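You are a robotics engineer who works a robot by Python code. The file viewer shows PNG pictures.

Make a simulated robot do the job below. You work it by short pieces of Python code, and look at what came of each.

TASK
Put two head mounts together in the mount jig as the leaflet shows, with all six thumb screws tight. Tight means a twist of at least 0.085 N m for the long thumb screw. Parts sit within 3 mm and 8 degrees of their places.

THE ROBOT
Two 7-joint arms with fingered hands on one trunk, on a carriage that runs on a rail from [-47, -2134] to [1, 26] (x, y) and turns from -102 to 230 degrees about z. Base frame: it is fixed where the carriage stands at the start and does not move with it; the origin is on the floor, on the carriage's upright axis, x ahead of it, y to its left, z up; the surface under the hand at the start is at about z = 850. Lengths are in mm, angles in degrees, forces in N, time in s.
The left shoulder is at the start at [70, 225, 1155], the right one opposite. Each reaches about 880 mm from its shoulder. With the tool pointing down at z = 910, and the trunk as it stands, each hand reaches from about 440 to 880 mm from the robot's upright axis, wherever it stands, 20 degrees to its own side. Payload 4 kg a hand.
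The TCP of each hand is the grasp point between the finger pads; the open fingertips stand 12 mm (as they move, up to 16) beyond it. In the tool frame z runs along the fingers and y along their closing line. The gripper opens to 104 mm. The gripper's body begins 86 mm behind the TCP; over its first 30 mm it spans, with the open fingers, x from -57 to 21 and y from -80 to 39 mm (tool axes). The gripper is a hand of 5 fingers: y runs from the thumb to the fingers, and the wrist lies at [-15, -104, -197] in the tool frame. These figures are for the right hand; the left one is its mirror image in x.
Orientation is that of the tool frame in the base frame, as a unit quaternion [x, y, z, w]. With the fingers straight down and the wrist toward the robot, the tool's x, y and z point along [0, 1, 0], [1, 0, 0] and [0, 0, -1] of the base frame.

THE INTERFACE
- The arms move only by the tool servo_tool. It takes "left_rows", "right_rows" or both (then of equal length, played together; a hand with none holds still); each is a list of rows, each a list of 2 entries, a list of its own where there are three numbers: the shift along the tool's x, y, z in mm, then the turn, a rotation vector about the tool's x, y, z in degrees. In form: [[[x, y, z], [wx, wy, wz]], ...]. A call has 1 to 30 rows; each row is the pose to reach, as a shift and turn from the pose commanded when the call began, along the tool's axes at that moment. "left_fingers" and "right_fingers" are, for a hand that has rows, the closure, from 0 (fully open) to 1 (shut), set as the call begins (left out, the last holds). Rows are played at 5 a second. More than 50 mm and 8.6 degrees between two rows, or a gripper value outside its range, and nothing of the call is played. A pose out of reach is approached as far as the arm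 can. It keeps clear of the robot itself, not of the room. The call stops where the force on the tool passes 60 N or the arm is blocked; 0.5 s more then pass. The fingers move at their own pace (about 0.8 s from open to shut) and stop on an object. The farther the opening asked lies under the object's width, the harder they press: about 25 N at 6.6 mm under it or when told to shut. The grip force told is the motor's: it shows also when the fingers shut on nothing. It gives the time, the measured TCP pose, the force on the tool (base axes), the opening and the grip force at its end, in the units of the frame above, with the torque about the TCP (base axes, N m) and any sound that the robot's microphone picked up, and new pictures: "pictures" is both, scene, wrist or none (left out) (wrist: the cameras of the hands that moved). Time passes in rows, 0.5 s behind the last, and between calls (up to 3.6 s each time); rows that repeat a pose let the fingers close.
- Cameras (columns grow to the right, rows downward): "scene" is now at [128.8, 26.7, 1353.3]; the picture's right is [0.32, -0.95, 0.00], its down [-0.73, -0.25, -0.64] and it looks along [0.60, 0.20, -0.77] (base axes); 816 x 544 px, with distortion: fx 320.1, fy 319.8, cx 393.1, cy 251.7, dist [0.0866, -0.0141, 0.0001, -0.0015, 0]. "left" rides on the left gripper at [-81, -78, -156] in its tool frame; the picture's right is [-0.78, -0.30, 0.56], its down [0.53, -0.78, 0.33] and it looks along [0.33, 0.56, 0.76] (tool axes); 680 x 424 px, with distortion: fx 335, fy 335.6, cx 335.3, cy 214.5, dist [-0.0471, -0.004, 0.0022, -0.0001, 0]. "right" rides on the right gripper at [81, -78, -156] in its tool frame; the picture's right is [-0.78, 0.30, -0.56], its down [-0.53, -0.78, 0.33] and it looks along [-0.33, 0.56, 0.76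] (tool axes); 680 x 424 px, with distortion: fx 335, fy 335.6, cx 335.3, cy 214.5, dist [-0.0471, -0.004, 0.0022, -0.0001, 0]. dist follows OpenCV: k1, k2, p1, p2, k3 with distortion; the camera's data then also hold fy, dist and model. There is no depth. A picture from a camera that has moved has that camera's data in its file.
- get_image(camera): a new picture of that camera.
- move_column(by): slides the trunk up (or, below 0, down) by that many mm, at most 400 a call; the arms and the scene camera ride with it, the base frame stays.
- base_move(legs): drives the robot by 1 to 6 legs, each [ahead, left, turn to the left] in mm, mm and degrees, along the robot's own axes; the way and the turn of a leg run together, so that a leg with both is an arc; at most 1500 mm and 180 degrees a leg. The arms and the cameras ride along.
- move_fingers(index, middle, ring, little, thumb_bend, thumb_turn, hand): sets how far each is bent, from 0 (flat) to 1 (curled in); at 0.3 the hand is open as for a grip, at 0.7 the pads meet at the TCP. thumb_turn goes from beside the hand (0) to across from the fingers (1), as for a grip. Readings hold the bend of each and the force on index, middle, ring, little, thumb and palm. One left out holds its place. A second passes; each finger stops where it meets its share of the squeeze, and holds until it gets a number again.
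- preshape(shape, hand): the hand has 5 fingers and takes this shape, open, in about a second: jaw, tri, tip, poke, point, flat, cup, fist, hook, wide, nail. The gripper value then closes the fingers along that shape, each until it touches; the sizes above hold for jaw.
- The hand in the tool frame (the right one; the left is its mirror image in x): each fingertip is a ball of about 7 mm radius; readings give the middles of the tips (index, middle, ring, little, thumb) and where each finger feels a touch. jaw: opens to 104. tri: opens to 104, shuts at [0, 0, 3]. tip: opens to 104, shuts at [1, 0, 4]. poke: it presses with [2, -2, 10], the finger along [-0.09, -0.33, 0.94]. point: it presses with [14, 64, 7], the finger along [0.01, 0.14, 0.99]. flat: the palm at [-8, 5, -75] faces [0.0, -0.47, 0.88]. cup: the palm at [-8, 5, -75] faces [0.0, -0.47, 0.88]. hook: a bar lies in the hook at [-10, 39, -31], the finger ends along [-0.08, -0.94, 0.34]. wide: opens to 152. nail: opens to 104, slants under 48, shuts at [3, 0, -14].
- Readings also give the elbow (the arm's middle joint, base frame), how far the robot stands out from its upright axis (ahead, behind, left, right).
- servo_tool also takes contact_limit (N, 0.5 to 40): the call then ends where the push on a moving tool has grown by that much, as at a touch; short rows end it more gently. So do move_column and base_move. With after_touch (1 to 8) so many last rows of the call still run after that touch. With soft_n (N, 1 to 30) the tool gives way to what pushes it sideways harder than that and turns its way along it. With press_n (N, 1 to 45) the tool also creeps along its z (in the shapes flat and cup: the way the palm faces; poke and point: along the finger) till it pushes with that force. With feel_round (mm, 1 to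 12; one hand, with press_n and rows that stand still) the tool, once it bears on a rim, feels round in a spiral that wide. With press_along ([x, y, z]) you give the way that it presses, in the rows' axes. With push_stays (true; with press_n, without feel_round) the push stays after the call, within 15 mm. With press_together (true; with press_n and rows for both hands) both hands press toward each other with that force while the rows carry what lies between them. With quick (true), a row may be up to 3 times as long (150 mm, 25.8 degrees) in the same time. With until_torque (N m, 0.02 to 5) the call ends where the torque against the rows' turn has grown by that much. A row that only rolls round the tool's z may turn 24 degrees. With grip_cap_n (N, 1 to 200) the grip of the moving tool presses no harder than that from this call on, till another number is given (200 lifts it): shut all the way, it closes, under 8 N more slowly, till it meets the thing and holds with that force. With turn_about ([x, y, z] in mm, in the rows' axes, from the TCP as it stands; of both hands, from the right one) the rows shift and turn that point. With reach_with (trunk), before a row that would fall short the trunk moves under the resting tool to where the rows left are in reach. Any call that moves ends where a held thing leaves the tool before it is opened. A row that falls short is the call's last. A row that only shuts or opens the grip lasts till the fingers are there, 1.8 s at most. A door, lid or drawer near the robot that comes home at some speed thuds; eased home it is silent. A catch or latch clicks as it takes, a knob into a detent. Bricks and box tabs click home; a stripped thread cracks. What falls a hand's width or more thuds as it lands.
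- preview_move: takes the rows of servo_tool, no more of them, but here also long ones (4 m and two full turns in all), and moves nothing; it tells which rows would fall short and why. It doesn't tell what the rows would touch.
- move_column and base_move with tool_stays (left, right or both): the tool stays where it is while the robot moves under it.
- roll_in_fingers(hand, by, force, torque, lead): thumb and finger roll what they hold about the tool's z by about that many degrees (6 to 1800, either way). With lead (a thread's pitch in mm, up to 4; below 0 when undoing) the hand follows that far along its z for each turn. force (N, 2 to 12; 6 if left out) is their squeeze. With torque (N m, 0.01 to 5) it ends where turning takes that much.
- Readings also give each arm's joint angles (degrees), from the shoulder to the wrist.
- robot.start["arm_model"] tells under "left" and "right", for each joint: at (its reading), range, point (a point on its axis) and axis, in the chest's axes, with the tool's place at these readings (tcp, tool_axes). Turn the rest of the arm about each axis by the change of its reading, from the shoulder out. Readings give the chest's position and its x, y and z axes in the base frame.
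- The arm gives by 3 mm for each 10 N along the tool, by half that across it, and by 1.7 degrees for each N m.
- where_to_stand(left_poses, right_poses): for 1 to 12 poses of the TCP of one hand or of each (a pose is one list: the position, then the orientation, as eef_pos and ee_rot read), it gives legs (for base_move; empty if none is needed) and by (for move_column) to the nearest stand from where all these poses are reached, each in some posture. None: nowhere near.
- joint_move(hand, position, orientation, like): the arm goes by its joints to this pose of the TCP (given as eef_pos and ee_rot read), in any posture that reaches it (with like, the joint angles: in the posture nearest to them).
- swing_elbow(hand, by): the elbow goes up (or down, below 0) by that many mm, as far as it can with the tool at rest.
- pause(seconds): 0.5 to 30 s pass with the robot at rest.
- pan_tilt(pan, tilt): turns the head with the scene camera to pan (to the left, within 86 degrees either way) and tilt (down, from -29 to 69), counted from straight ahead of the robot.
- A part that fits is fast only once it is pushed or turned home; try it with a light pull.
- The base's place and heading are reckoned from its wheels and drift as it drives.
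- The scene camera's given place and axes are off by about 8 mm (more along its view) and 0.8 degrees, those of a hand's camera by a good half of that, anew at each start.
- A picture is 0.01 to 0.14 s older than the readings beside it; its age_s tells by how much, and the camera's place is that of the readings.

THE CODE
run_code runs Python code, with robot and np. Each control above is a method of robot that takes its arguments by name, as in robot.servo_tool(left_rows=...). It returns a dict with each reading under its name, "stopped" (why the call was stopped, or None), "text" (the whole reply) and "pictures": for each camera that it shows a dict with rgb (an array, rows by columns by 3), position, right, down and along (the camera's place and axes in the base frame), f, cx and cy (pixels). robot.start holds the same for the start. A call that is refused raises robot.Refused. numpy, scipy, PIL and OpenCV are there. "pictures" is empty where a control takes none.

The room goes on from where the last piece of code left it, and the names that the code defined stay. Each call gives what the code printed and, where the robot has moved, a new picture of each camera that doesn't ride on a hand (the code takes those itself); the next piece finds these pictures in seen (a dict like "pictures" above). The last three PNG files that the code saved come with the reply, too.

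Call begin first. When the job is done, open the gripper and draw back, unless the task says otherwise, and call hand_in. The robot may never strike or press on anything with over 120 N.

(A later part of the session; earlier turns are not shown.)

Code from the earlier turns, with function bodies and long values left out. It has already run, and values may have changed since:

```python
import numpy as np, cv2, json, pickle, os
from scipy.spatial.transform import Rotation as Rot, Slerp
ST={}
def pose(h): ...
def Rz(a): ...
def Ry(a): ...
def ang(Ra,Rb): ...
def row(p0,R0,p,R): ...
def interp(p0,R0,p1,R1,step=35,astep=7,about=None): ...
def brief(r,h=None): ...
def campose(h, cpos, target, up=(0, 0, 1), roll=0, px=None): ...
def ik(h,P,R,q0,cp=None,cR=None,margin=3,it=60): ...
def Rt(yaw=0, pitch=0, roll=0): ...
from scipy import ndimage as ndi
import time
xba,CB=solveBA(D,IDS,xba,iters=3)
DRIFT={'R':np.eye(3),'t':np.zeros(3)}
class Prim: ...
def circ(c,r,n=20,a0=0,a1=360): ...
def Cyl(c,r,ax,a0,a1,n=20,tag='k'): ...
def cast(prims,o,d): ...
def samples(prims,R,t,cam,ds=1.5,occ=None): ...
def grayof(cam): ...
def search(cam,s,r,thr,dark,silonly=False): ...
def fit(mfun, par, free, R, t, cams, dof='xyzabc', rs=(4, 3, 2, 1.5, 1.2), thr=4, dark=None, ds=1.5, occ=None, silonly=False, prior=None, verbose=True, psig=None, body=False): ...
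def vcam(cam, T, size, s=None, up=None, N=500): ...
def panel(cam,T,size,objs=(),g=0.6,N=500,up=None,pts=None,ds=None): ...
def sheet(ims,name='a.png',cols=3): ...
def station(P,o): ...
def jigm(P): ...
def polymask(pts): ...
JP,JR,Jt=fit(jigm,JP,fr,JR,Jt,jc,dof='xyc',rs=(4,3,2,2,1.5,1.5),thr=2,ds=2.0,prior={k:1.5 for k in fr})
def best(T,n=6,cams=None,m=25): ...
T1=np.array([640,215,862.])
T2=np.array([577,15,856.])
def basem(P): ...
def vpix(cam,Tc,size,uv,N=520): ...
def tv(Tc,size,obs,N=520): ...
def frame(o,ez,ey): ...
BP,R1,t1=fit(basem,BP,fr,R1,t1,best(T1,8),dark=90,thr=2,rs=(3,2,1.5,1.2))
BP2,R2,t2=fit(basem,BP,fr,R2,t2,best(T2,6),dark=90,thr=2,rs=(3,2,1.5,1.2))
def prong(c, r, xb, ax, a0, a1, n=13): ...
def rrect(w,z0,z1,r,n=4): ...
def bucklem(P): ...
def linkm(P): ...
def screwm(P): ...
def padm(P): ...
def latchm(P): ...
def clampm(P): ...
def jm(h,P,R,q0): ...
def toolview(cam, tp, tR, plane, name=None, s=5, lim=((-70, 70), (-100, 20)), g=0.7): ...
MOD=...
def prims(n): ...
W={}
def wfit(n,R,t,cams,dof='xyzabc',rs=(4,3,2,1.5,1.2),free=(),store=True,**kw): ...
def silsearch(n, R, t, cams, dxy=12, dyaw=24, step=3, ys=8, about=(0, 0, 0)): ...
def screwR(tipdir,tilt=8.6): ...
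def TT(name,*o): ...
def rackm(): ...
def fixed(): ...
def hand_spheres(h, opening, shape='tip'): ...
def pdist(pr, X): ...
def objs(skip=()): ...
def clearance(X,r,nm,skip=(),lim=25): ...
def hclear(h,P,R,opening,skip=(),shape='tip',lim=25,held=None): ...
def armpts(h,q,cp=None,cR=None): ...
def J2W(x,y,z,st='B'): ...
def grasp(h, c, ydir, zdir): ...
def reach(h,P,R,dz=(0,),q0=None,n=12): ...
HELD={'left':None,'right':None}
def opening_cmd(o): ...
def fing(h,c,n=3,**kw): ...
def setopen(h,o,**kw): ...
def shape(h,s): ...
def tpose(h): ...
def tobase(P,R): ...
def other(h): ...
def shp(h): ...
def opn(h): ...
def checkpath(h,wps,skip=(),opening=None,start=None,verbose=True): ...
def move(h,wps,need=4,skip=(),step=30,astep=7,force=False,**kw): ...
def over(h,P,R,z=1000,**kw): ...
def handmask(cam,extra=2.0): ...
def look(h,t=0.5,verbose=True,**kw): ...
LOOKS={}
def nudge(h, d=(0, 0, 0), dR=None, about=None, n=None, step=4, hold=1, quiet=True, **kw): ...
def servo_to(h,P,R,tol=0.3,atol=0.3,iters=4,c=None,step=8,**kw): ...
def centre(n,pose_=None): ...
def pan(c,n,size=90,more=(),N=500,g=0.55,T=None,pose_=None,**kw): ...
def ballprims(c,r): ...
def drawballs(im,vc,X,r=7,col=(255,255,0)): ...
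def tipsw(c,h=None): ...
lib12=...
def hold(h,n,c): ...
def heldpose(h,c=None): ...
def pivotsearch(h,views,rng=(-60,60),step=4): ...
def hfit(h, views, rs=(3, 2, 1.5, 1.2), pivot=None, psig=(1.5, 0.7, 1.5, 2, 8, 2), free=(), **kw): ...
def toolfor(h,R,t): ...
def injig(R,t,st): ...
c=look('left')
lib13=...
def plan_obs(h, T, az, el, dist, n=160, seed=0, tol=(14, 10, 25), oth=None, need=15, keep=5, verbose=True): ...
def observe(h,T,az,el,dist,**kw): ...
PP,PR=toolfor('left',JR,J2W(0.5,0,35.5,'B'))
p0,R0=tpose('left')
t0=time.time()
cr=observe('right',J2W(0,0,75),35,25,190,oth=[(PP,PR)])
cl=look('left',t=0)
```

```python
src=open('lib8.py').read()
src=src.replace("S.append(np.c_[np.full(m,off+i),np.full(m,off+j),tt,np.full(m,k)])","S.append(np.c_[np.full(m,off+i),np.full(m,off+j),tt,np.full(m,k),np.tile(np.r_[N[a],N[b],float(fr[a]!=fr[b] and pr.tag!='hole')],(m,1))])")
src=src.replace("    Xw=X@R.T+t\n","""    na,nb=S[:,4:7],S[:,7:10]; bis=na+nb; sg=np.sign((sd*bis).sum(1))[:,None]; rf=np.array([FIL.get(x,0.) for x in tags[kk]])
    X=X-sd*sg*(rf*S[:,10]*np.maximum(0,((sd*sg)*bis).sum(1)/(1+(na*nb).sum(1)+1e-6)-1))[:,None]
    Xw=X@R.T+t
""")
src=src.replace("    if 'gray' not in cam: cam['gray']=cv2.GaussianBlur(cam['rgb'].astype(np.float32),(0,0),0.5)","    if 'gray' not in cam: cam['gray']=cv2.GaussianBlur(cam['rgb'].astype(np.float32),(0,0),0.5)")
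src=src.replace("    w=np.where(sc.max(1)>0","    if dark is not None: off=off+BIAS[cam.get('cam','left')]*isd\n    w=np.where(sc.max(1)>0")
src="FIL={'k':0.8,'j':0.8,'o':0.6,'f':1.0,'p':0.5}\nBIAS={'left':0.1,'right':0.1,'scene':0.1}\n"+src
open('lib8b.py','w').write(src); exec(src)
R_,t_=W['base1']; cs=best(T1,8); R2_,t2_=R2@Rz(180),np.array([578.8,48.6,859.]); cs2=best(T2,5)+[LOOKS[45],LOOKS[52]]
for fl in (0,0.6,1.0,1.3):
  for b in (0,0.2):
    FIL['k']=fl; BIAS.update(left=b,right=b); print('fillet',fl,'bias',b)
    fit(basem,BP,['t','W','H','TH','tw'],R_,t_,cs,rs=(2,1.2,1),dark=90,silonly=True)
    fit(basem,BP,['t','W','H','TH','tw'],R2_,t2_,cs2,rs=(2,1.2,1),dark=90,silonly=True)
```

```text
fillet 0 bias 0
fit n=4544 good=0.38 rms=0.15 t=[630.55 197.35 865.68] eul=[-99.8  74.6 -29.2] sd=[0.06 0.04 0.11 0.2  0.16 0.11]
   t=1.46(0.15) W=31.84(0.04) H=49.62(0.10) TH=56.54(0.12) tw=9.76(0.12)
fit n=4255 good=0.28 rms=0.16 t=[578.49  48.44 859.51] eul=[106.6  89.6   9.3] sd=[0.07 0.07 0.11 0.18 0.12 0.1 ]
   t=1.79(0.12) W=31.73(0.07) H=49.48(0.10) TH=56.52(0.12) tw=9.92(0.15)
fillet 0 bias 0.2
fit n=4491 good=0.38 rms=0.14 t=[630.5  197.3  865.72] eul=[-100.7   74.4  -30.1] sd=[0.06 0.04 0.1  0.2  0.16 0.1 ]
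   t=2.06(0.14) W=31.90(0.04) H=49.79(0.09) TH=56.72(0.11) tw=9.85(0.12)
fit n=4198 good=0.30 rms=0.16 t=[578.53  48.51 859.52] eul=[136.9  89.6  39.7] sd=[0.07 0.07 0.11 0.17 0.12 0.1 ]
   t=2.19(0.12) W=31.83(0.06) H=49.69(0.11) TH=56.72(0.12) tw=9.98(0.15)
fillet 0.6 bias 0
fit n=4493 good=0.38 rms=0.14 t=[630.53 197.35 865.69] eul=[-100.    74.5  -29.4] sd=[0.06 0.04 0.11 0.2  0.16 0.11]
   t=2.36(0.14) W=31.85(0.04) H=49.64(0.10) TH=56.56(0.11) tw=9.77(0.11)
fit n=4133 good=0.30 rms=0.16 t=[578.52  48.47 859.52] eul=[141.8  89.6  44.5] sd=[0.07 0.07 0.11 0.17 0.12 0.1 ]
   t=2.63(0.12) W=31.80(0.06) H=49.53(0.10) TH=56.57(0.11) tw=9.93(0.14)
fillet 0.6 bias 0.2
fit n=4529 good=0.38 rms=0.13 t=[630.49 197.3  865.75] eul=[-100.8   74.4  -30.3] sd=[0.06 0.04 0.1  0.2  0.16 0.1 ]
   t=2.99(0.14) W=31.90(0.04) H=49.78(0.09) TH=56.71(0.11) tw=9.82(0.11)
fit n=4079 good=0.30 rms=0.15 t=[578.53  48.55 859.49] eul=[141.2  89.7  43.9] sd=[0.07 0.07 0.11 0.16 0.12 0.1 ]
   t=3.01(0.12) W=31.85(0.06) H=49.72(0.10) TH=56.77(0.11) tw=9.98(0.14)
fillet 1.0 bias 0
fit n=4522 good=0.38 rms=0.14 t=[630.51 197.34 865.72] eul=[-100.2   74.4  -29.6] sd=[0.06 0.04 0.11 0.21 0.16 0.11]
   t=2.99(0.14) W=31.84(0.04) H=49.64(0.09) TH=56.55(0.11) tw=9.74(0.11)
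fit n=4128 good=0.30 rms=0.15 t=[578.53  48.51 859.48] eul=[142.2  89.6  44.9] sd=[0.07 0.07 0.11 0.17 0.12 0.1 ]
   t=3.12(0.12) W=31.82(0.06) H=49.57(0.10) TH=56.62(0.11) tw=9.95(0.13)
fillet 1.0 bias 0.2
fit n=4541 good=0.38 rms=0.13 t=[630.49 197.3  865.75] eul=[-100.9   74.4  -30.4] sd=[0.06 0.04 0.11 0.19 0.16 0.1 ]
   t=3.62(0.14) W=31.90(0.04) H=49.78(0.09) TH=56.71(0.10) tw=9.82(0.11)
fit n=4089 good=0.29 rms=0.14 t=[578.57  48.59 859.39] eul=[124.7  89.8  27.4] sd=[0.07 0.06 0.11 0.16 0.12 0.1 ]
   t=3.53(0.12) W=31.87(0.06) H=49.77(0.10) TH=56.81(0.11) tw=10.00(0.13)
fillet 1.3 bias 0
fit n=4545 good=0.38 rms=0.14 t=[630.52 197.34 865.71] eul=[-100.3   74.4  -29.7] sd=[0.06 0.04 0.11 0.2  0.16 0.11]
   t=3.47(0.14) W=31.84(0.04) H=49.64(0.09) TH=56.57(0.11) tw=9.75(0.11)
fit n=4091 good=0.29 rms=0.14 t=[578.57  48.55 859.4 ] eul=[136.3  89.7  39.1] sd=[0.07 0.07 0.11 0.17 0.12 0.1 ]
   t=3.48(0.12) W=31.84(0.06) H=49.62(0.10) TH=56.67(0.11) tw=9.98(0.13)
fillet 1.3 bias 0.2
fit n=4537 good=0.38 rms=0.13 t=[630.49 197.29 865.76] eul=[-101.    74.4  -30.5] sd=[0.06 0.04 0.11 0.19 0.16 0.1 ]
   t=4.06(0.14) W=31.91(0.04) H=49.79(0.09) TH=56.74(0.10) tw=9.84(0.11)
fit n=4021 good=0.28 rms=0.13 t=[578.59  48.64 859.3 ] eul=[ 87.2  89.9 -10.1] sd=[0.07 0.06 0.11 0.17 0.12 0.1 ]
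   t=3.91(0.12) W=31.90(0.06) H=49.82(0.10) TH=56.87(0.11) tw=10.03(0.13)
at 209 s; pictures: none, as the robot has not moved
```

```python
src=open('lib8b.py').read()
src=src.replace("    w=np.where(sc.max(1)>0","""    if GAM!=1:
        pl=((np.maximum(pr,0)/255)**GAM); dl=np.linalg.norm(pl[:,4:]-pl[:,:-4],axis=2); dl=np.where(np.abs(np.arange(len(oo))[None]-a[:,None])<=3,dl,0); b=np.clip(dl.argmax(1),1,len(oo)-2)
        dl=np.linalg.norm(pl[:,4:]-pl[:,:-4],axis=2); l0,l1,l2=dl[ar,b-1],dl[ar,b],dl[ar,b+1]
        off=oo[b]+0.25*np.clip(0.5*(l0-l2)/(l0-2*l1+l2-1e-12),-1,1)
        if dark is not None: off=off+BIAS[cam.get('cam','left')]*isd
    w=np.where(sc.max(1)>0""")
src="GAM=2.2\n"+src
open('lib8c.py','w').write(src); exec(src)
FIL['k']=0.6; BIAS.update(left=0,right=0)
for GAM in (1.6,2.2):
    fit(basem,BP,['t','W','H','TH','tw'],R_,t_,cs,rs=(2,1.2,1),dark=90,silonly=True)
    fit(basem,BP,['t','W','H','TH','tw'],R2_,t2_,cs2,rs=(2,1.2,1),dark=90,silonly=True)
GAM=2.2
BP.update(rx=8.5,r1=40,r0=6.5)
hfit('left',[cl,(cr,cl)],rs=(2.5,1.5,1.2,1)); print(injig(*W['base2'],'B'))
Q,_,_=fit(basem,BP,['rx','ro','ri','r0','r1','b1','bx'],*W['base2'],[cr,cl],dof='x',rs=(2.5,2,1.5,1.2),thr=1.5,dark=90,psig=[0.01]*6)
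sheet([panel(cr,centre('base2'),90,[(basem(Q),*W['base2'])],g=0.4,N=760),panel(cl,centre('base2'),90,[(basem(Q),*W['base2'])],g=0.4,N=760)],'a.png',2)
```

```text
fit n=4490 good=0.38 rms=0.13 t=[630.49 197.3  865.77] eul=[-101.    74.5  -30.4] sd=[0.06 0.04 0.11 0.2  0.15 0.1 ]
   t=2.96(0.14) W=31.91(0.04) H=49.79(0.09) TH=56.72(0.11) tw=9.83(0.11)
fit n=4128 good=0.29 rms=0.15 t=[578.52  48.53 859.47] eul=[138.7  89.7  41.4] sd=[0.07 0.07 0.11 0.16 0.12 0.1 ]
   t=3.06(0.12) W=31.83(0.06) H=49.67(0.10) TH=56.74(0.11) tw=9.94(0.14)
fit n=4526 good=0.38 rms=0.13 t=[630.46 197.25 865.8 ] eul=[-101.5   74.5  -31. ] sd=[0.06 0.04 0.11 0.19 0.16 0.1 ]
   t=3.47(0.14) W=31.95(0.04) H=49.92(0.09) TH=56.86(0.11) tw=9.87(0.11)
fit n=4114 good=0.29 rms=0.13 t=[578.54  48.59 859.39] eul=[129.3  89.8  32. ] sd=[0.07 0.06 0.11 0.16 0.12 0.1 ]
   t=3.38(0.12) W=31.88(0.06) H=49.81(0.10) TH=56.85(0.12) tw=9.96(0.14)
hfit base2 good 0.16 pinch in part [-0.67  0.72 39.93] change rot [ 0.3 -0.4 -0.4] pos [-0.34  0.26  0.21] sd [0.09 0.11 0.08 0.15 0.19 0.2 ] {}
(array([ 0.53, -1.02, 68.17]), array([ 0.15,  2.97, -0.15]))
fit n=1205 good=0.31 rms=0.23 t=[490.07 269.96 918.71] eul=[  0.1   3.  -91.4] sd=[0.01]
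   rx=8.74(0.09) ro=18.23(0.11) ri=12.12(0.14) r0=6.18(0.23) r1=40.92(0.13) b1=9.81(0.23) bx=4.12(0.36)
at 209 s; pictures: a.png
```

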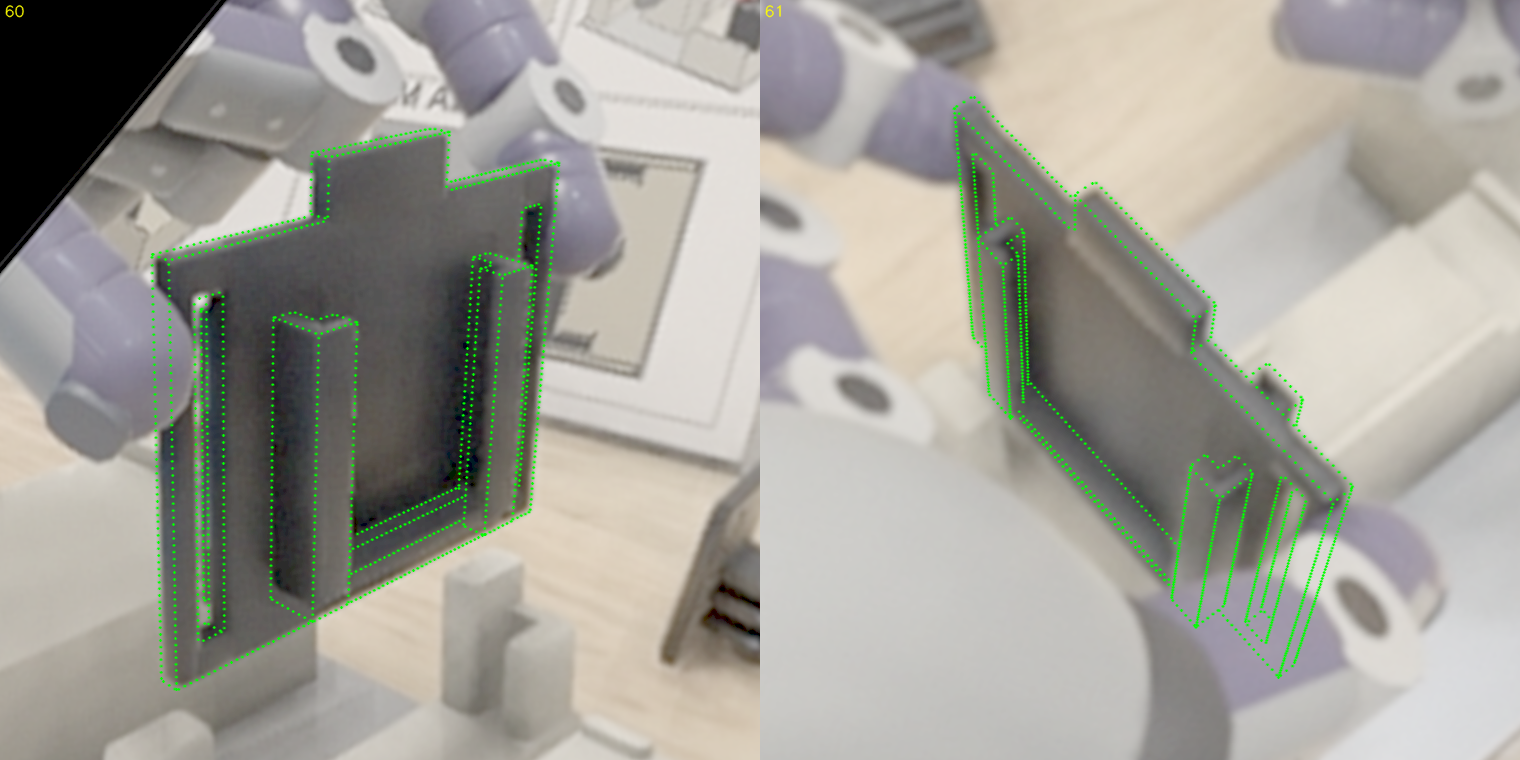

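```python
BP.update(t=3.3,rx=8.8,ro=18.2,ri=12.1,r0=7,r1=41,b1=10,bx=5,lx=5.6)
lib14 = r'''
def measure(h,obs=True,t=0.5,quiet=True,**kw):
    c=look(h,t,verbose=False); vs=[c]; co=None
    if obs: co=look(other(h),0,verbose=False); vs.append((co,c))
    kw.setdefault('rs',(2.5,1.5,1.2,1))
    hfit(h,vs,**kw); measure.c=c; measure.co=co
    return c,co
def report(h,st,tgt=None):
    n=HELD[h][0]; p,e=injig(*W[n],st); print('   %s in jig %s: pos %s rot %s  nloc %s'%(n,st,p.round(2),e.round(1),[x['nloc'] for x in (measure.c,measure.co) if x]))
def part_to(h,R,t,tol=(0.4,0.4,0.8),atol=0.7,iters=5,obs=True,st=None,first=True,step=3,gain=1.0,**kw):
    # tolerances along the jig's axes
    n=HELD[h][0]
    for k in range(iters+1):
        if first or k: measure(h,obs)
        Rn,tn=W[n]; d=np.array(t,float)-tn; a=ang(Rn,R); dj=JR.T@d
        print('   part err (jig axes)',dj.round(2),round(a,2))
        if (np.all(np.abs(dj)<=tol) and a<atol) or k==iters: break
        r=nudge(h,d*(gain if k else 1),R@Rn.T if a>0.35 else None,about=tn,step=step,**kw)
        if r['stopped']: measure(h,obs); break
    if st: report(h,st)
    return bool(np.all(np.abs(dj)<=tol))
def both(n,size=90,more=('jig',),name='a.png',N=620,T=None,g=0.5,raw=False):
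    cs=[c for c in (measure.c,measure.co) if c]
    ims=[pan(c,n,size,more=more,N=N,T=T,g=g) for c in cs]
    if raw: ims+=[panel(c,centre(n) if T is None else T,size,g=g,N=N) for c in cs]
    sheet(ims,name,max(2,len(cs)))
'''
open('lib14.py','w').write(lib14); exec(lib14)
ok=part_to('left',JR,J2W(1.2,0,61),st='B')
ok=part_to('left',JR,J2W(0.6,0,53),tol=(0.5,0.35,1.0),st='B',first=False,contact_limit=3,step=2)
both('base2',90)
```

```text
hfit base2 good 0.16 pinch in part [-0.45  0.72 40.02] change rot [0.1 0.2 0.2] pos [ 0.21 -0.01 -0.11] sd [0.09 0.09 0.08 0.15 0.19 0.21] {}
   part err (jig axes) [ 1.02  0.97 -7.03] 3.16
hfit base2 good 0.16 pinch in part [-0.48  0.65 40.03] change rot [-0.   0.3  0. ] pos [-0.01  0.07  0.03] sd [0.08 0.1  0.09 0.16 0.2  0.21] {}
   part err (jig axes) [ 1.09 -0.01 -0.6 ] 0.3
hfit base2 good 0.16 pinch in part [-0.43  0.74 40.04] change rot [-0.  -0.   0.1] pos [ 0.04 -0.09 -0.03] sd [0.09 0.1  0.09 0.17 0.21 0.2 ] {}
   part err (jig axes) [ 0.1  -0.35 -0.6 ] 0.3
   base2 in jig B: pos [ 1.1   0.35 61.6 ] rot [-0.   0.2 -0.2]  nloc [361, 67]
   part err (jig axes) [-0.5  -0.35 -8.6 ] 0.3
hfit base2 good 0.16 pinch in part [-0.44  0.69 40.14] change rot [0.  0.1 0. ] pos [0.07 0.05 0.07] sd [0.09 0.1  0.08 0.16 0.19 0.21] {}
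   part err (jig axes) [-0.7  -0.34  0.13] 0.37
hfit base2 good 0.15 pinch in part [-0.44  0.65 40.16] change rot [ 0.1  0.1 -0.1] pos [0.02 0.04 0.01] sd [0.09 0.11 0.1  0.18 0.21 0.24] {}
   part err (jig axes) [-0.44  0.54  0.08] 0.33
hfit base2 good 0.17 pinch in part [-0.42  0.74 40.11] change rot [-0.1 -0.7  0. ] pos [-0.02 -0.09 -0.05] sd [0.09 0.1  0.09 0.17 0.2  0.21] {}
   part err (jig axes) [0.26 0.17 0.08] 0.83
hfit base2 good 0.17 pinch in part [-0.45  0.68 40.15] change rot [-0.   0.4  0. ] pos [0.01 0.07 0.05] sd [0.09 0.09 0.08 0.16 0.19 0.22] {}
   part err (jig axes) [ 0.64  0.02 -0.63] 0.63
hfit base2 good 0.17 pinch in part [-0.43  0.69 40.14] change rot [-0.   0.1 -0. ] pos [ 0.   -0.01 -0.03] sd [0.09 0.1  0.09 0.17 0.2  0.21] {}
   part err (jig axes) [-0.03  0.11 -0.24] 0.11
   base2 in jig B: pos [ 0.63 -0.11 53.24] rot [-0.   0.  -0.1]  nloc [361, 64]
at 219 s; pictures: scene, a.png
```

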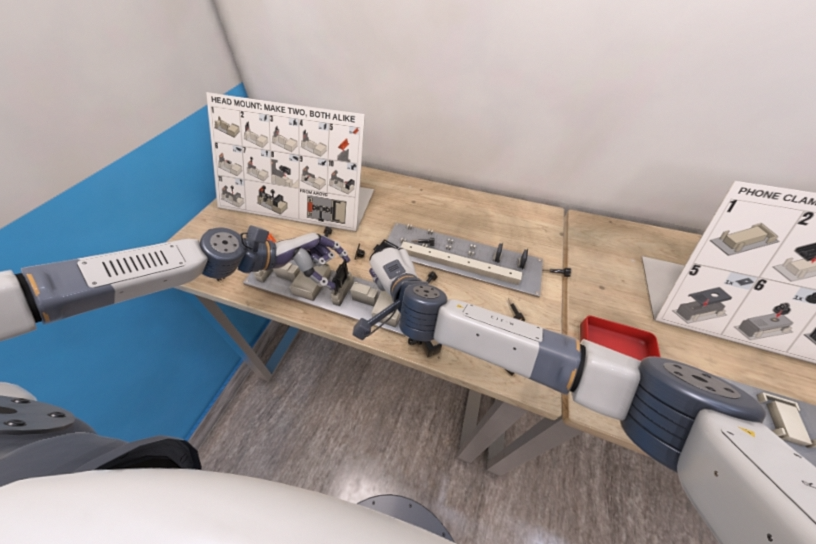

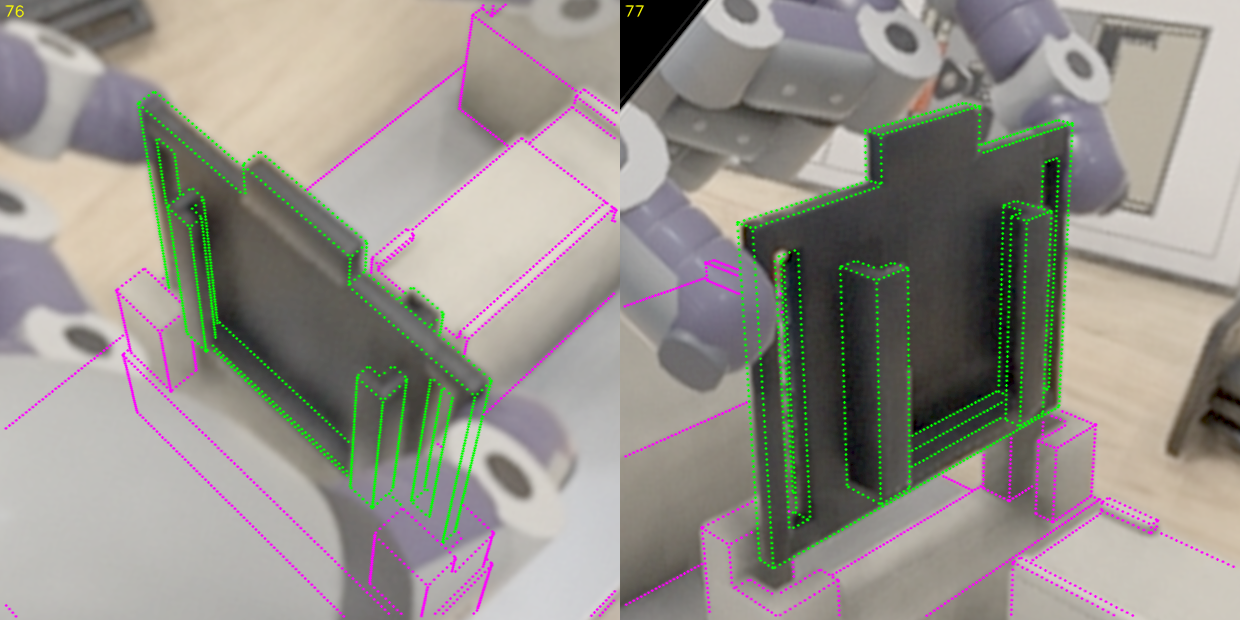

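```python
r=nudge('left',[0,0,-8],step=1.5,contact_limit=3,quiet=False,hold=2); measure('left'); report('left','B')
if not r['stopped']:
    r=nudge('left',[0,0,-12],step=1.5,contact_limit=3,quiet=False,hold=2); measure('left'); report('left','B')
print(ST['left_mean force'])
both('base2',90)
```

```text
t=220.7 stop=None | left p=[493.0, 274.4, 938.6] F=[-0.3, -1.2, -0.2] T=[-0.02, -0.01, -0.01] open=59.5 grip=7.7 ff=[6.3, 0.1, 0.0, 0.0, 6.6, 0.1]
   left joints allow a turn about the tool's z of: [160.0, 0.0]
hfit base2 good 0.15 pinch in part [-0.35  0.83 39.99] change rot [ 0.3 -0.  -0.2] pos [-0.06 -0.14 -0.16] sd [0.1  0.11 0.08 0.19 0.21 0.24] {}
   base2 in jig B: pos [ 0.28  0.04 45.72] rot [-0.3  0.  -0.2]  nloc [379, 67]
t=223.7 stop=stopped in row 10 (left hand): the force on the tool changed by as much as was asked; the commanded pose now lies on the row's line, as far along as the tool got | left p=[492.2, 272.8, 927.8] F=[-0.1, -0.5, 1.5] T=[-0.01, 0.01, 0.01] open=58.0 grip=6.9 ff=[6.5, 0.1, 0.0, 0.1, 6.3, 0.0]
   left joints allow a turn about the tool's z of: [150.0, 0.0]
   stopped in row 10 (left hand): the force on the tool changed by as much as was asked; the commanded pose now lies on the row's line, as far along as the tool got
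hfit base2 good 0.12 pinch in part [-0.41  0.86 39.08] change rot [-0.1  0.1  0.5] pos [-0.74 -0.03 -0.54] sd [0.09 0.11 0.09 0.22 0.25 0.27] {}
   base2 in jig B: pos [ 0.14  0.3  35.98] rot [ 0.1  0.1 -0.5]  nloc [387, 68]
[-0.28, 0.04, 1.78]
at 224 s; pictures: scene, a.png
```

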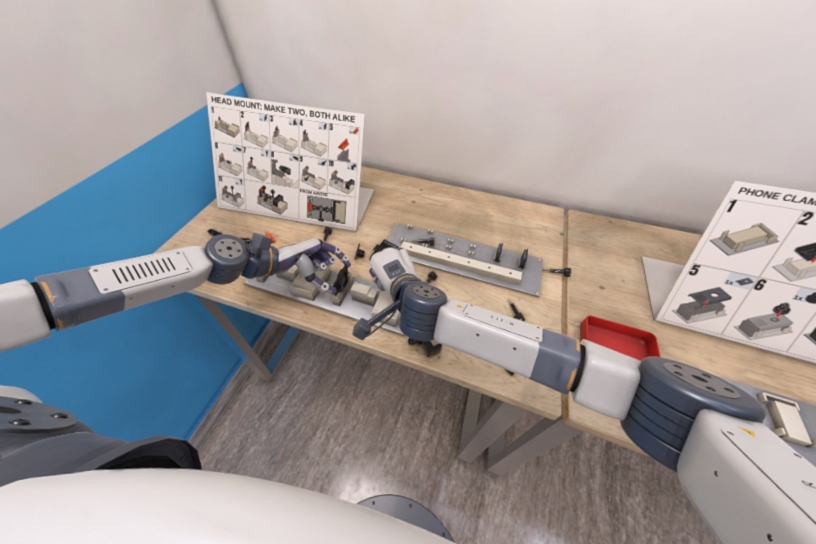

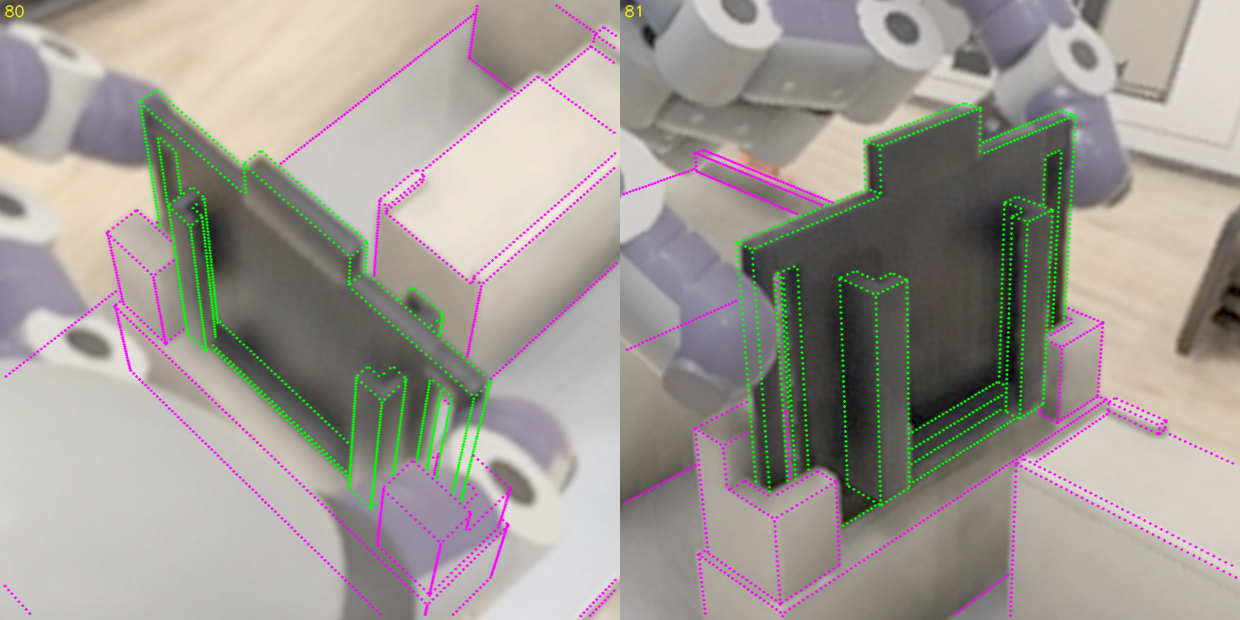

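```python
src=open('lib12.py').read().replace("def hfit(h,views,rs=(3,2,1.5,1.2),","def hfit(h,views,rs=(3,2,1.5,1.2),verbose=False,").replace("    print('hfit',n,","    if verbose or fit.score<0.08 or ang(R,Rh)>2.5 or np.linalg.norm((t+R@o)-(th+Rh@o))>0.8: print('hfit',n,")
open('lib12.py','w').write(src); exec(src)
def release(h,o,n=4):
    r=fing(h,opening_cmd(o),n); HELD[h]=None; brief(r,h); return r
release('left',78)
nudge('left',[0,10,45],step=8)
cl=look('left'); cr=look('right',0)
wfit('base2',*W['base2'],[cl,cr],rs=(2,1.5,1.2)); print(injig(*W['base2'],'B'))
wfit('base1',*W['base1'],best(T1,8),rs=(2,1.5,1.2))
Rb,tb=W['base1']; print(Rb,tb)
# pinch across the width at the middle, tool square to the plate or upright
for nm_,zd in (('square',Rb[:,0]),):
  for zz in (25,30,35):
    P,R=grasp('left',tb+Rb@[0,0,zz],Rb[:,1]*np.sign(Rb[0,1]),zd); print(nm_,zz,P,R[:,1],hclear('left',P,R,73)[:6])
sheet([pan(cl,'base2',100,more=['jig'],N=520),pan(cr,'base2',100,more=['jig'],N=520),pan(CB[24],'base1',130,more=['rack'],N=520)],'a.png',3)
```

```text
t=226.1 stop=None | left p=[492.3, 272.8, 927.4] F=[0.7, 0.0, -0.2] T=[-0.01, -0.02, 0.0] open=77.5 grip=0.1 ff=[0.1, 0.1, 0.1, 0.1, 0.0, 0.1]
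   left joints allow a turn about the tool's z of: [150.0, 0.0]
loc 82 left n 348 d [ 1.49  0.15 -0.74 -0.01 -0.06  0.1 ] sd 0.17 tcp [493.29 283.72 972.89]
loc 83 right n 68 d [ 0.01  0.64 -1.53 -0.04  0.04 -0.01] sd 0.28 tcp [531.4  182.83 915.76]
base2 fit n=1224 good=0.16 rms=0.19 t=[491.3  270.3  886.57] eul=[  0.    0.6 -91.6] sd=[0.2  0.21 0.1  0.27 0.25 0.17]
(array([ 0.16,  0.21, 36.03]), array([ 0.01,  0.58, -0.34]))
base1 fit n=4521 good=0.38 rms=0.14 t=[630.46 197.23 865.81] eul=[-101.7   74.5  -31.3] sd=[0.06 0.04 0.1  0.15 0.13 0.09]
[[ 0.23 -0.91  0.34]
 [-0.14  0.32  0.94]
 [-0.96 -0.26 -0.05]] [630.46 197.23 865.81]
square 25 [638.53 221.03 867.57] [ 0.91 -0.32  0.26] [(-4.7, 'thumb', 'table'), (4.7, 'thumb', 'base1'), (5.1, 'index', 'base1'), (10.0, 'index', 'rack'), (13.7, 'thumb2', 'table'), (14.7, 'index2', 'base1')]
square 30 [640.24 225.73 867.3 ] [ 0.91 -0.32  0.26] [(-5.0, 'thumb', 'table'), (4.7, 'thumb', 'base1'), (5.1, 'index', 'base1'), (9.7, 'index', 'rack'), (13.4, 'thumb2', 'table'), (14.7, 'index2', 'base1')]
square 35 [641.94 230.42 867.03] [ 0.91 -0.32  0.26] [(-5.2, 'thumb', 'table'), (4.7, 'thumb', 'base1'), (5.1, 'index', 'base1'), (9.5, 'index', 'rack'), (13.2, 'thumb2', 'table'), (14.7, 'index2', 'base1')]
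at 228 s; pictures: scene, a.png
```

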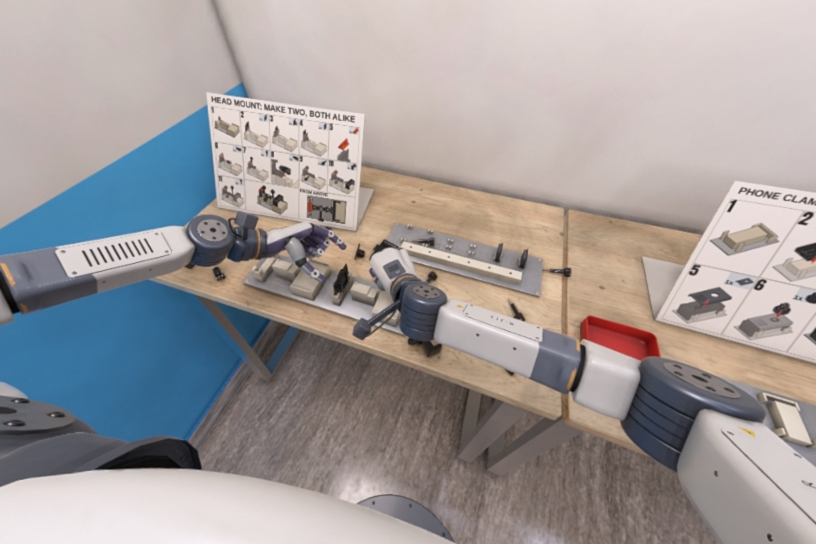

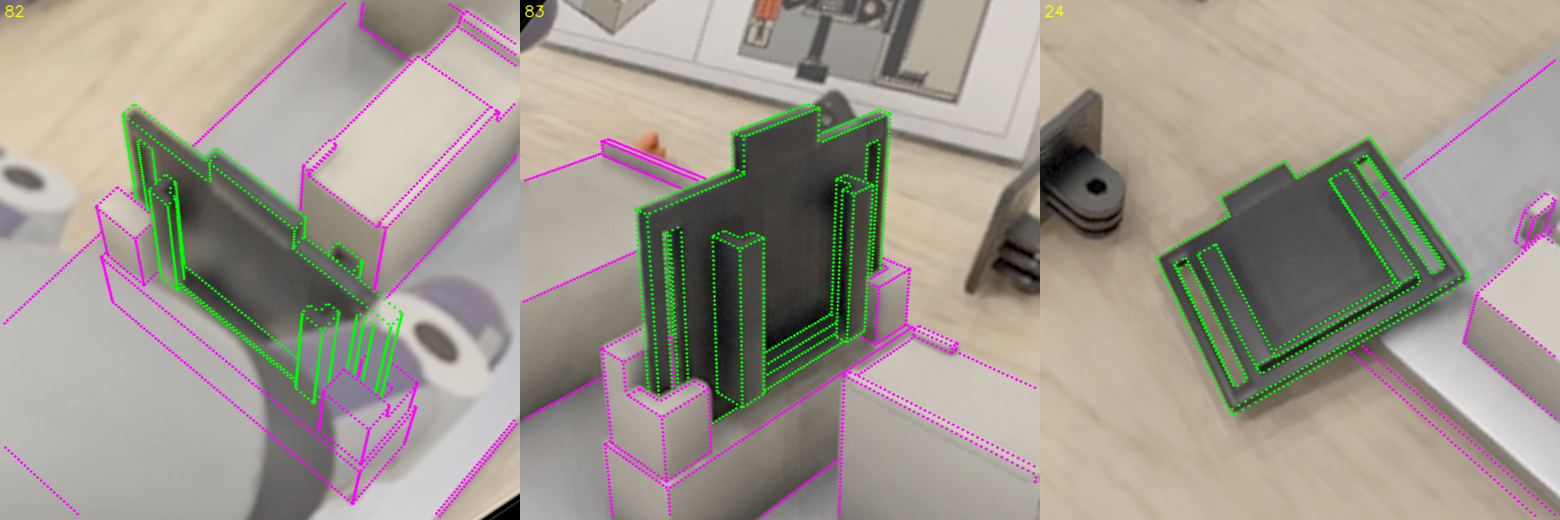

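```python
def park_right():
    p0,R0=tpose('right'); move('right',[(p0+[-20,-60,90],R0),([520,-330,1120],Rt(0,10))])
park_right()
Rb,tb=W['base1']
for sg in (1,-1):
  for lean in (0,15):
    yd=sg*Rb[:,2]; zd=Rb[:,0] if lean else np.array([0,0,-1.])
    P,R=grasp('left',tb+Rb@[0,0,28.5],yd,zd); print(sg,lean,P,hclear('left',P,R,68)[:6]); reach('left',P,R)
    Rf=frame(0,np.array([-0.1,-1,0]),np.array([-1,0.1,0.]))@Rz(180); tf=np.array([578,44,859.5]); print(Rf[:,0])
    R2_=Rf@Rb.T@R; P2=tf+Rf@Rb.T@(P-tb); print('   put',P2,hclear('left',P2,R2_,57,skip=('base1',))[:4]); reach('left',P2,R2_)
```

```text
path: near [] margin 12 q [52, 79, -51, 126, 50, -63, 52] 
1 0 [640.33 224.42 867.4 ] [(4.0, 'index', 'table'), (5.0, 'thumb', 'rack'), (5.7, 'thumb', 'base1'), (6.1, 'index', 'base1'), (8.9, 'thumb', 'table'), (13.8, 'ring', 'buckle1')]
   dz 0 [([87, 14, -135, 63, 78, -67, 131], 12, [401, 292, 1277])]
[-0.  0. -1.]
   put [574.32  15.42 862.54] [(1.5, 'index', 'table'), (1.9, 'thumb', 'table'), (15.0, 'index2', 'table'), (20.7, 'thumb2', 'table')]
   dz 0 [([42, 19, -55, 74, 70, -58, -68], 42, [297, 322, 1076]), ([27, -3, -15, 74, 39, -81, -85], 20, [241, 205, 1017])]
1 15 [639.55 224.69 867.29] [(4.0, 'index', 'table'), (5.1, 'thumb', 'rack'), (5.7, 'thumb', 'base1'), (6.0, 'ring', 'buckle1'), (6.1, 'index', 'base1'), (8.9, 'thumb', 'table')]
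   dz 0 [([83, 24, -125, 77, 53, -67, 150], 22, [382, 349, 1259])]
[-0.  0. -1.]
   put [575.13  15.34 862.65] [(1.5, 'index', 'table'), (1.9, 'thumb', 'table'), (15.9, 'index2', 'table'), (21.7, 'thumb', 'screw3')]
   dz 0 [([51, 14, -59, 58, 83, -68, -69], 37, [334, 290, 1106]), ([37, -6, -11, 58, 39, -90, -82], 17, [287, 187, 1052])]
-1 0 [640.12 223.86 867.43] [(4.4, 'thumb', 'table'), (4.9, 'index', 'rack'), (5.7, 'thumb', 'base1'), (6.1, 'index', 'base1'), (8.5, 'index', 'table'), (15.5, 'mid', 'base1')]
   dz 0 []
[-0.  0. -1.]
   put [574.37  16.02 862.54] [(1.5, 'index', 'table'), (1.9, 'thumb', 'table'), (15.8, 'index2', 'table'), (17.8, 'ring', 'screw4')]
   dz 0 [([30, -17, -35, 61, -35, -103, 122], 6, [246, 116, 1041])]
-1 15 [639.35 224.13 867.32] [(4.4, 'thumb', 'table'), (4.9, 'index', 'rack'), (5.7, 'thumb', 'base1'), (6.1, 'index', 'base1'), (8.5, 'index', 'table'), (10.4, 'thumb2', 'buckle1')]
   dz 0 [([53, 23, -41, 36, 89, -82, -120], 33, [332, 345, 1130]), ([78, -3, 130, 36, -83, -84, -157], 15, [399, 226, 1224])]
[-0.  0. -1.]
   put [575.19  15.94 862.65] [(1.5, 'index', 'table'), (1.9, 'thumb', 'table'), (15.9, 'index2', 'table'), (19.2, 'index', 'screw3')]
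   dz 0 [([42, -19, -34, 45, -23, -108, 117], 4, [293, 104, 1085])]
at 233 s; pictures: scene
```

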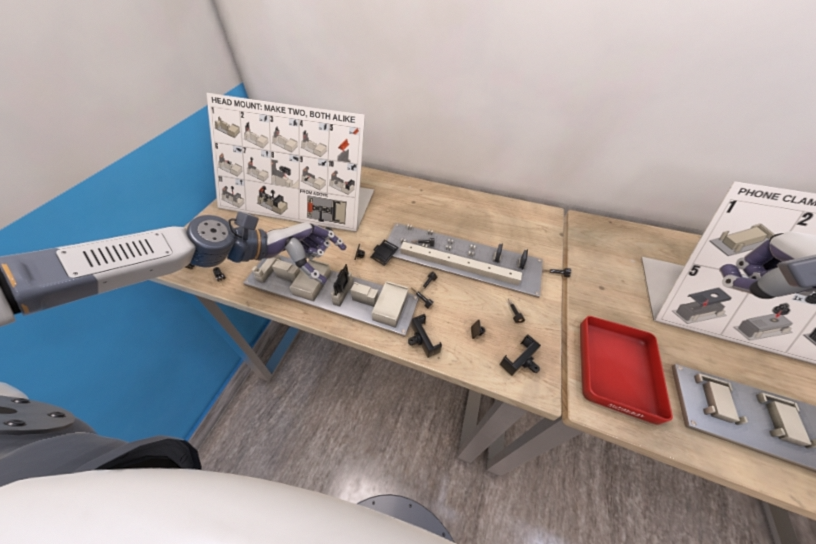

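```python
lib15 = r'''
def preview(h,ww):
    p0,R0=pose(h); a,b=p0,R0; ps=[]
    for P,R in ww: P,R=tobase(P,R); ps+=interp(a,b,P,R,150,30); a,b=P,R
    t=robot.preview_move(**{h+'_rows':[row(p0,R0,P,R) for P,R in ps[:30]]})['text']
    return t.startswith('every row is in reach'),t
_move0=move
def move(h,wps,**kw):
    if isinstance(wps,tuple): wps=[wps]
    p0,R0=tpose(h); ww=[]
    for P,R in wps: p0=p0 if P is None else np.array(P,float); R0=R0 if R is None else R; ww.append((p0,R0))
    ok,t=preview(h,ww)
    if not ok:
        print(t[:700])
        if not kw.get('force'): raise RuntimeError('preview: falls short')
    return _move0(h,ww,**kw)
def grip(h,n,cap=7,rows=10):
    r=fing(h,1.0,rows,grip_cap_n=cap); brief(r,h); print('   tips',r[h+'_fingertips'][0],r[h+'_fingertips'][4],'touch',[l for l in r['text'].split('\n') if l.startswith(h+'_touch')])
    c=look(h,0,verbose=False); hold(h,n,c); measure.c=c; measure.co=None; return c
def descend(h,P,R,c,tol=0.7,up=(0,0,4),lim=4):
    r=nudge(h,P+up-c['tp'],R@c['tR'].T,step=4,contact_limit=lim)
    if r['stopped']: raise RuntimeError('touched on the way down')
    return servo_to(h,P,R,tol=tol,atol=1.0,contact_limit=3)
def balls(c,n,size=90,more=(),N=620,g=0.55,h=None,own=None):
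    im=pan(c,n,size,more=more,N=N,g=g); return drawballs(im,panel.vc,tipsw(own or c),[7,7.5])
'''
open('lib15.py','w').write(lib15); exec(lib15)
def gB1():
    Rb,tb=W['base1']; return grasp('left',tb+Rb@[0,0,28.5],Rb[:,2],Rb[:,0]+[0,0,-1.])
GP,GR=gB1(); setopen('left',68)
p0,R0=tpose('left')
move('left',[(p0+[20,0,50],R0),([600,260,1020],Rt(0)),(GP+[0,0,120],GR),(GP+[0,0,35],GR)])
c=look('left'); print(ST['left_joint angles'])
old=W['base1']; wfit('base1',*old,[c,CB[24],CB[25]],rs=(2,1.5,1.2))
sheet([balls(c,'base1',130,['rack'])],'a.png',1)
```

```text
path: near [] margin 15 q [59, 27, -76, 75, 31, -92, 121] 
loc 84 left n 486 d [-0.46 -0.08 -0.73  0.03 -0.12  0.04] sd 0.09 tcp [637.77 222.26 901.15]
[51.9, 25.5, -64.3, 76.0, 21.6, -95.4, 114.9]
base1 fit n=1759 good=0.35 rms=0.14 t=[630.59 197.4  865.72] eul=[-102.5   74.5  -32. ] sd=[0.09 0.07 0.16 0.21 0.23 0.12]
at 239 s; pictures: scene, a.png
```

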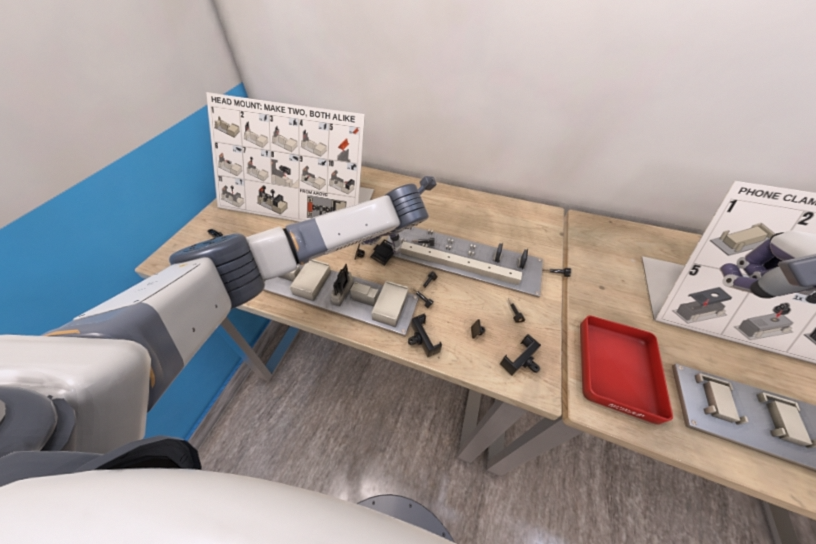

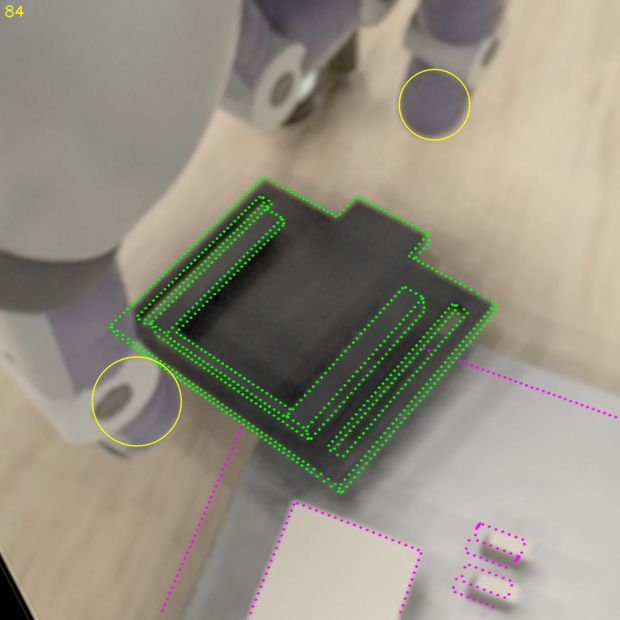

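```python
GP,GR=gB1(); c=descend('left',GP,GR,c)
c=grip('left','base1')
nudge('left',[0,0,40],step=6); measure('left',False,pivot=(-30,30),verbose=True)
sheet([balls(measure.c,'base1',110)],'a.png',1)
```

```text
servo 85 n 456 err [ 0.6  -0.74 -5.52] 0.26
   servo 86 n 443 err [ 0.28  0.04 -0.38] 0.47
t=245.7 stop=None | left p=[640.1, 224.8, 867.6] F=[-0.3, 0.2, 0.0] T=[0.0, 0.0, 0.0] open=52.1 grip=7.0 ff=[6.6, 0.1, 0.0, 0.0, 6.7, 0.0]
   left joints allow a turn about the tool's z of: [100.0, -60.0]
   tips [0.2, 31.7, 4.0] [0.7, -34.9, 2.1] touch ['left_touch: [[0.2, 27.6, 4.8], -, -, -, [0.5, -29.1, 3.7]]']
pivot -2.0 48.7
hfit base1 good 0.21 pinch in part [-0.71 -0.46 28.52] change rot [-0.1 -0.3  0.4] pos [0.54 0.04 0.59] sd [0.29 0.38 0.8  0.81 0.69 0.3 ] {}
at 248 s; pictures: scene, a.png
```

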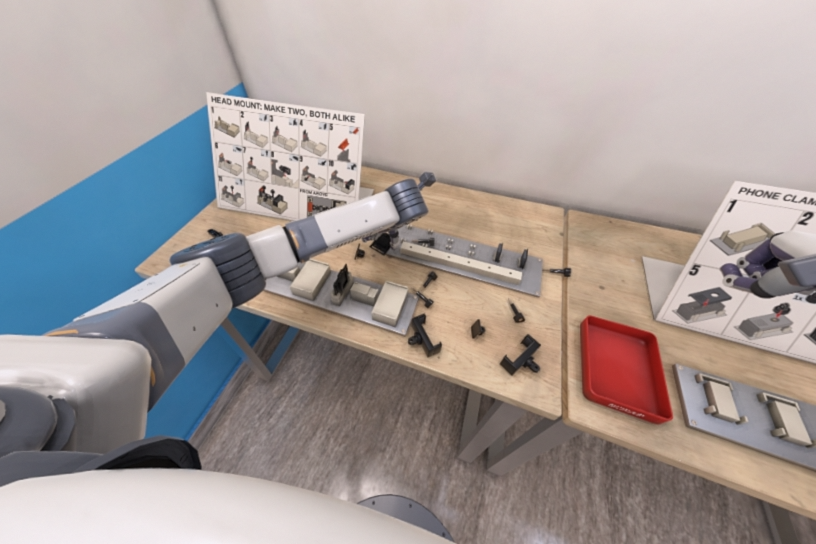

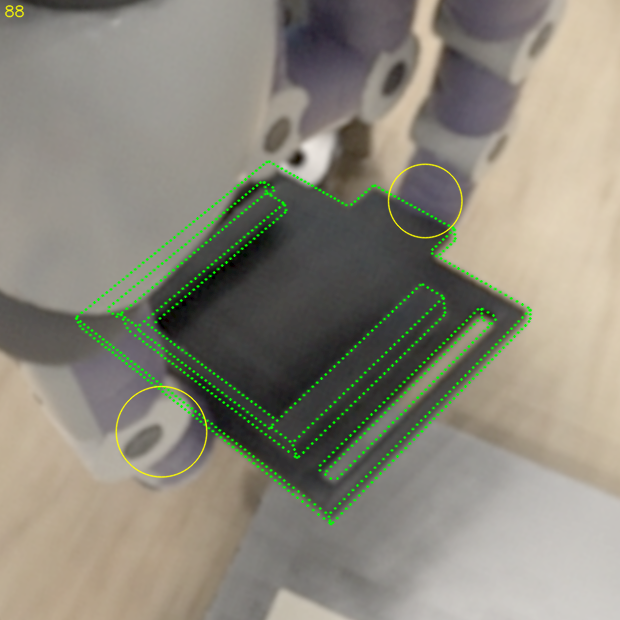

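```python
Rf=frame(0,np.array([-0.1,-1,0]),np.array([-1,0.1,0.]))@Rz(180); tf=np.array([577,44,859.4])
PP,PR=toolfor('left',Rf,tf); p0,R0=tpose('left')
move('left',[(p0+[-10,0,60],R0),([600,150,970],Rt(-10)),(PP+[0,0,70],PR),(PP+[0,0,15],PR)])
measure('left',False,verbose=True); print(W['base1'][1],ST['left_joint angles'])
part_to('left',Rf,tf+[0,0,4],tol=(1.5,1.5,1.5),atol=1.5,obs=False,first=False,iters=2)
r=nudge('left',[0,0,-7],step=1.5,contact_limit=2,quiet=False)
measure('left',False,verbose=True); print(W['base1'][1])
release('left',68); nudge('left',[0,0,40],step=8)
c=look('left'); wfit('base1',*W['base1'],[c],rs=(3,2,1.5,1.2),psig=[3,3,0.3,0.5,0.5,5])
sheet([balls(c,'base1',130)],'a.png',1)
```

```text
path: near [] margin 13 q [54, 22, -70, 71, 85, -56, -64] 
hfit base1 good 0.22 pinch in part [-1.05 -0.26 28.37] change rot [ 0.1  0.  -0.8] pos [-0.25  0.15  0.3 ] sd [0.27 0.35 0.77 0.72 0.59 0.24] {}
[578.58  44.63 873.59] [60.3, 23.2, -82.3, 70.3, 94.5, -48.3, -63.8]
   part err (jig axes) [  0.66  -1.57 -10.19] 1.16
   part err (jig axes) [-0.96  0.08 -1.26] 1.32
t=259.2 stop=stopped in row 6 (left hand): the force on the tool changed by as much as was asked; the commanded pose now lies on the row's line, as far along as the tool got | left p=[571.5, 16.1, 863.8] F=[0.6, 0.7, 1.6] T=[-0.05, -0.02, -0.01] open=51.2 grip=7.2 ff=[7.0, 0.0, 0.0, 0.0, 6.7, 0.0]
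   left joints allow a turn about the tool's z of: [80.0, -170.0]
   stopped in row 6 (left hand): the force on the tool changed by as much as was asked; the commanded pose now lies on the row's line, as far along as the tool got
hfit base1 good 0.23 pinch in part [-1.27 -0.54 28.29] change rot [-0.5 -0.7 -0.7] pos [-0.46 -0.01  0.19] sd [0.26 0.34 0.75 0.71 0.58 0.24] {}
[576.33  44.21 858.35]
t=261.4 stop=None | left p=[571.6, 16.0, 863.7] F=[-1.3, 0.0, 0.2] T=[-0.03, 0.01, 0.01] open=69.0 grip=0.1 ff=[0.0, 0.0, 0.1, 0.0, 0.0, 0.0]
   left joints allow a turn about the tool's z of: [80.0, -170.0]
loc 92 left n 507 d [ 0.37  0.09 -0.41 -0.02 -0.02  0.02] sd 0.07 tcp [572.49  16.18 903.22]
base1 fit n=645 good=0.37 rms=0.12 t=[576.38  44.38 858.37] eul=[ 46.2  89.6 -49.9] sd=[0.15 0.15 0.27 0.27 0.23 0.19]
at 263 s; pictures: scene, a.png
```

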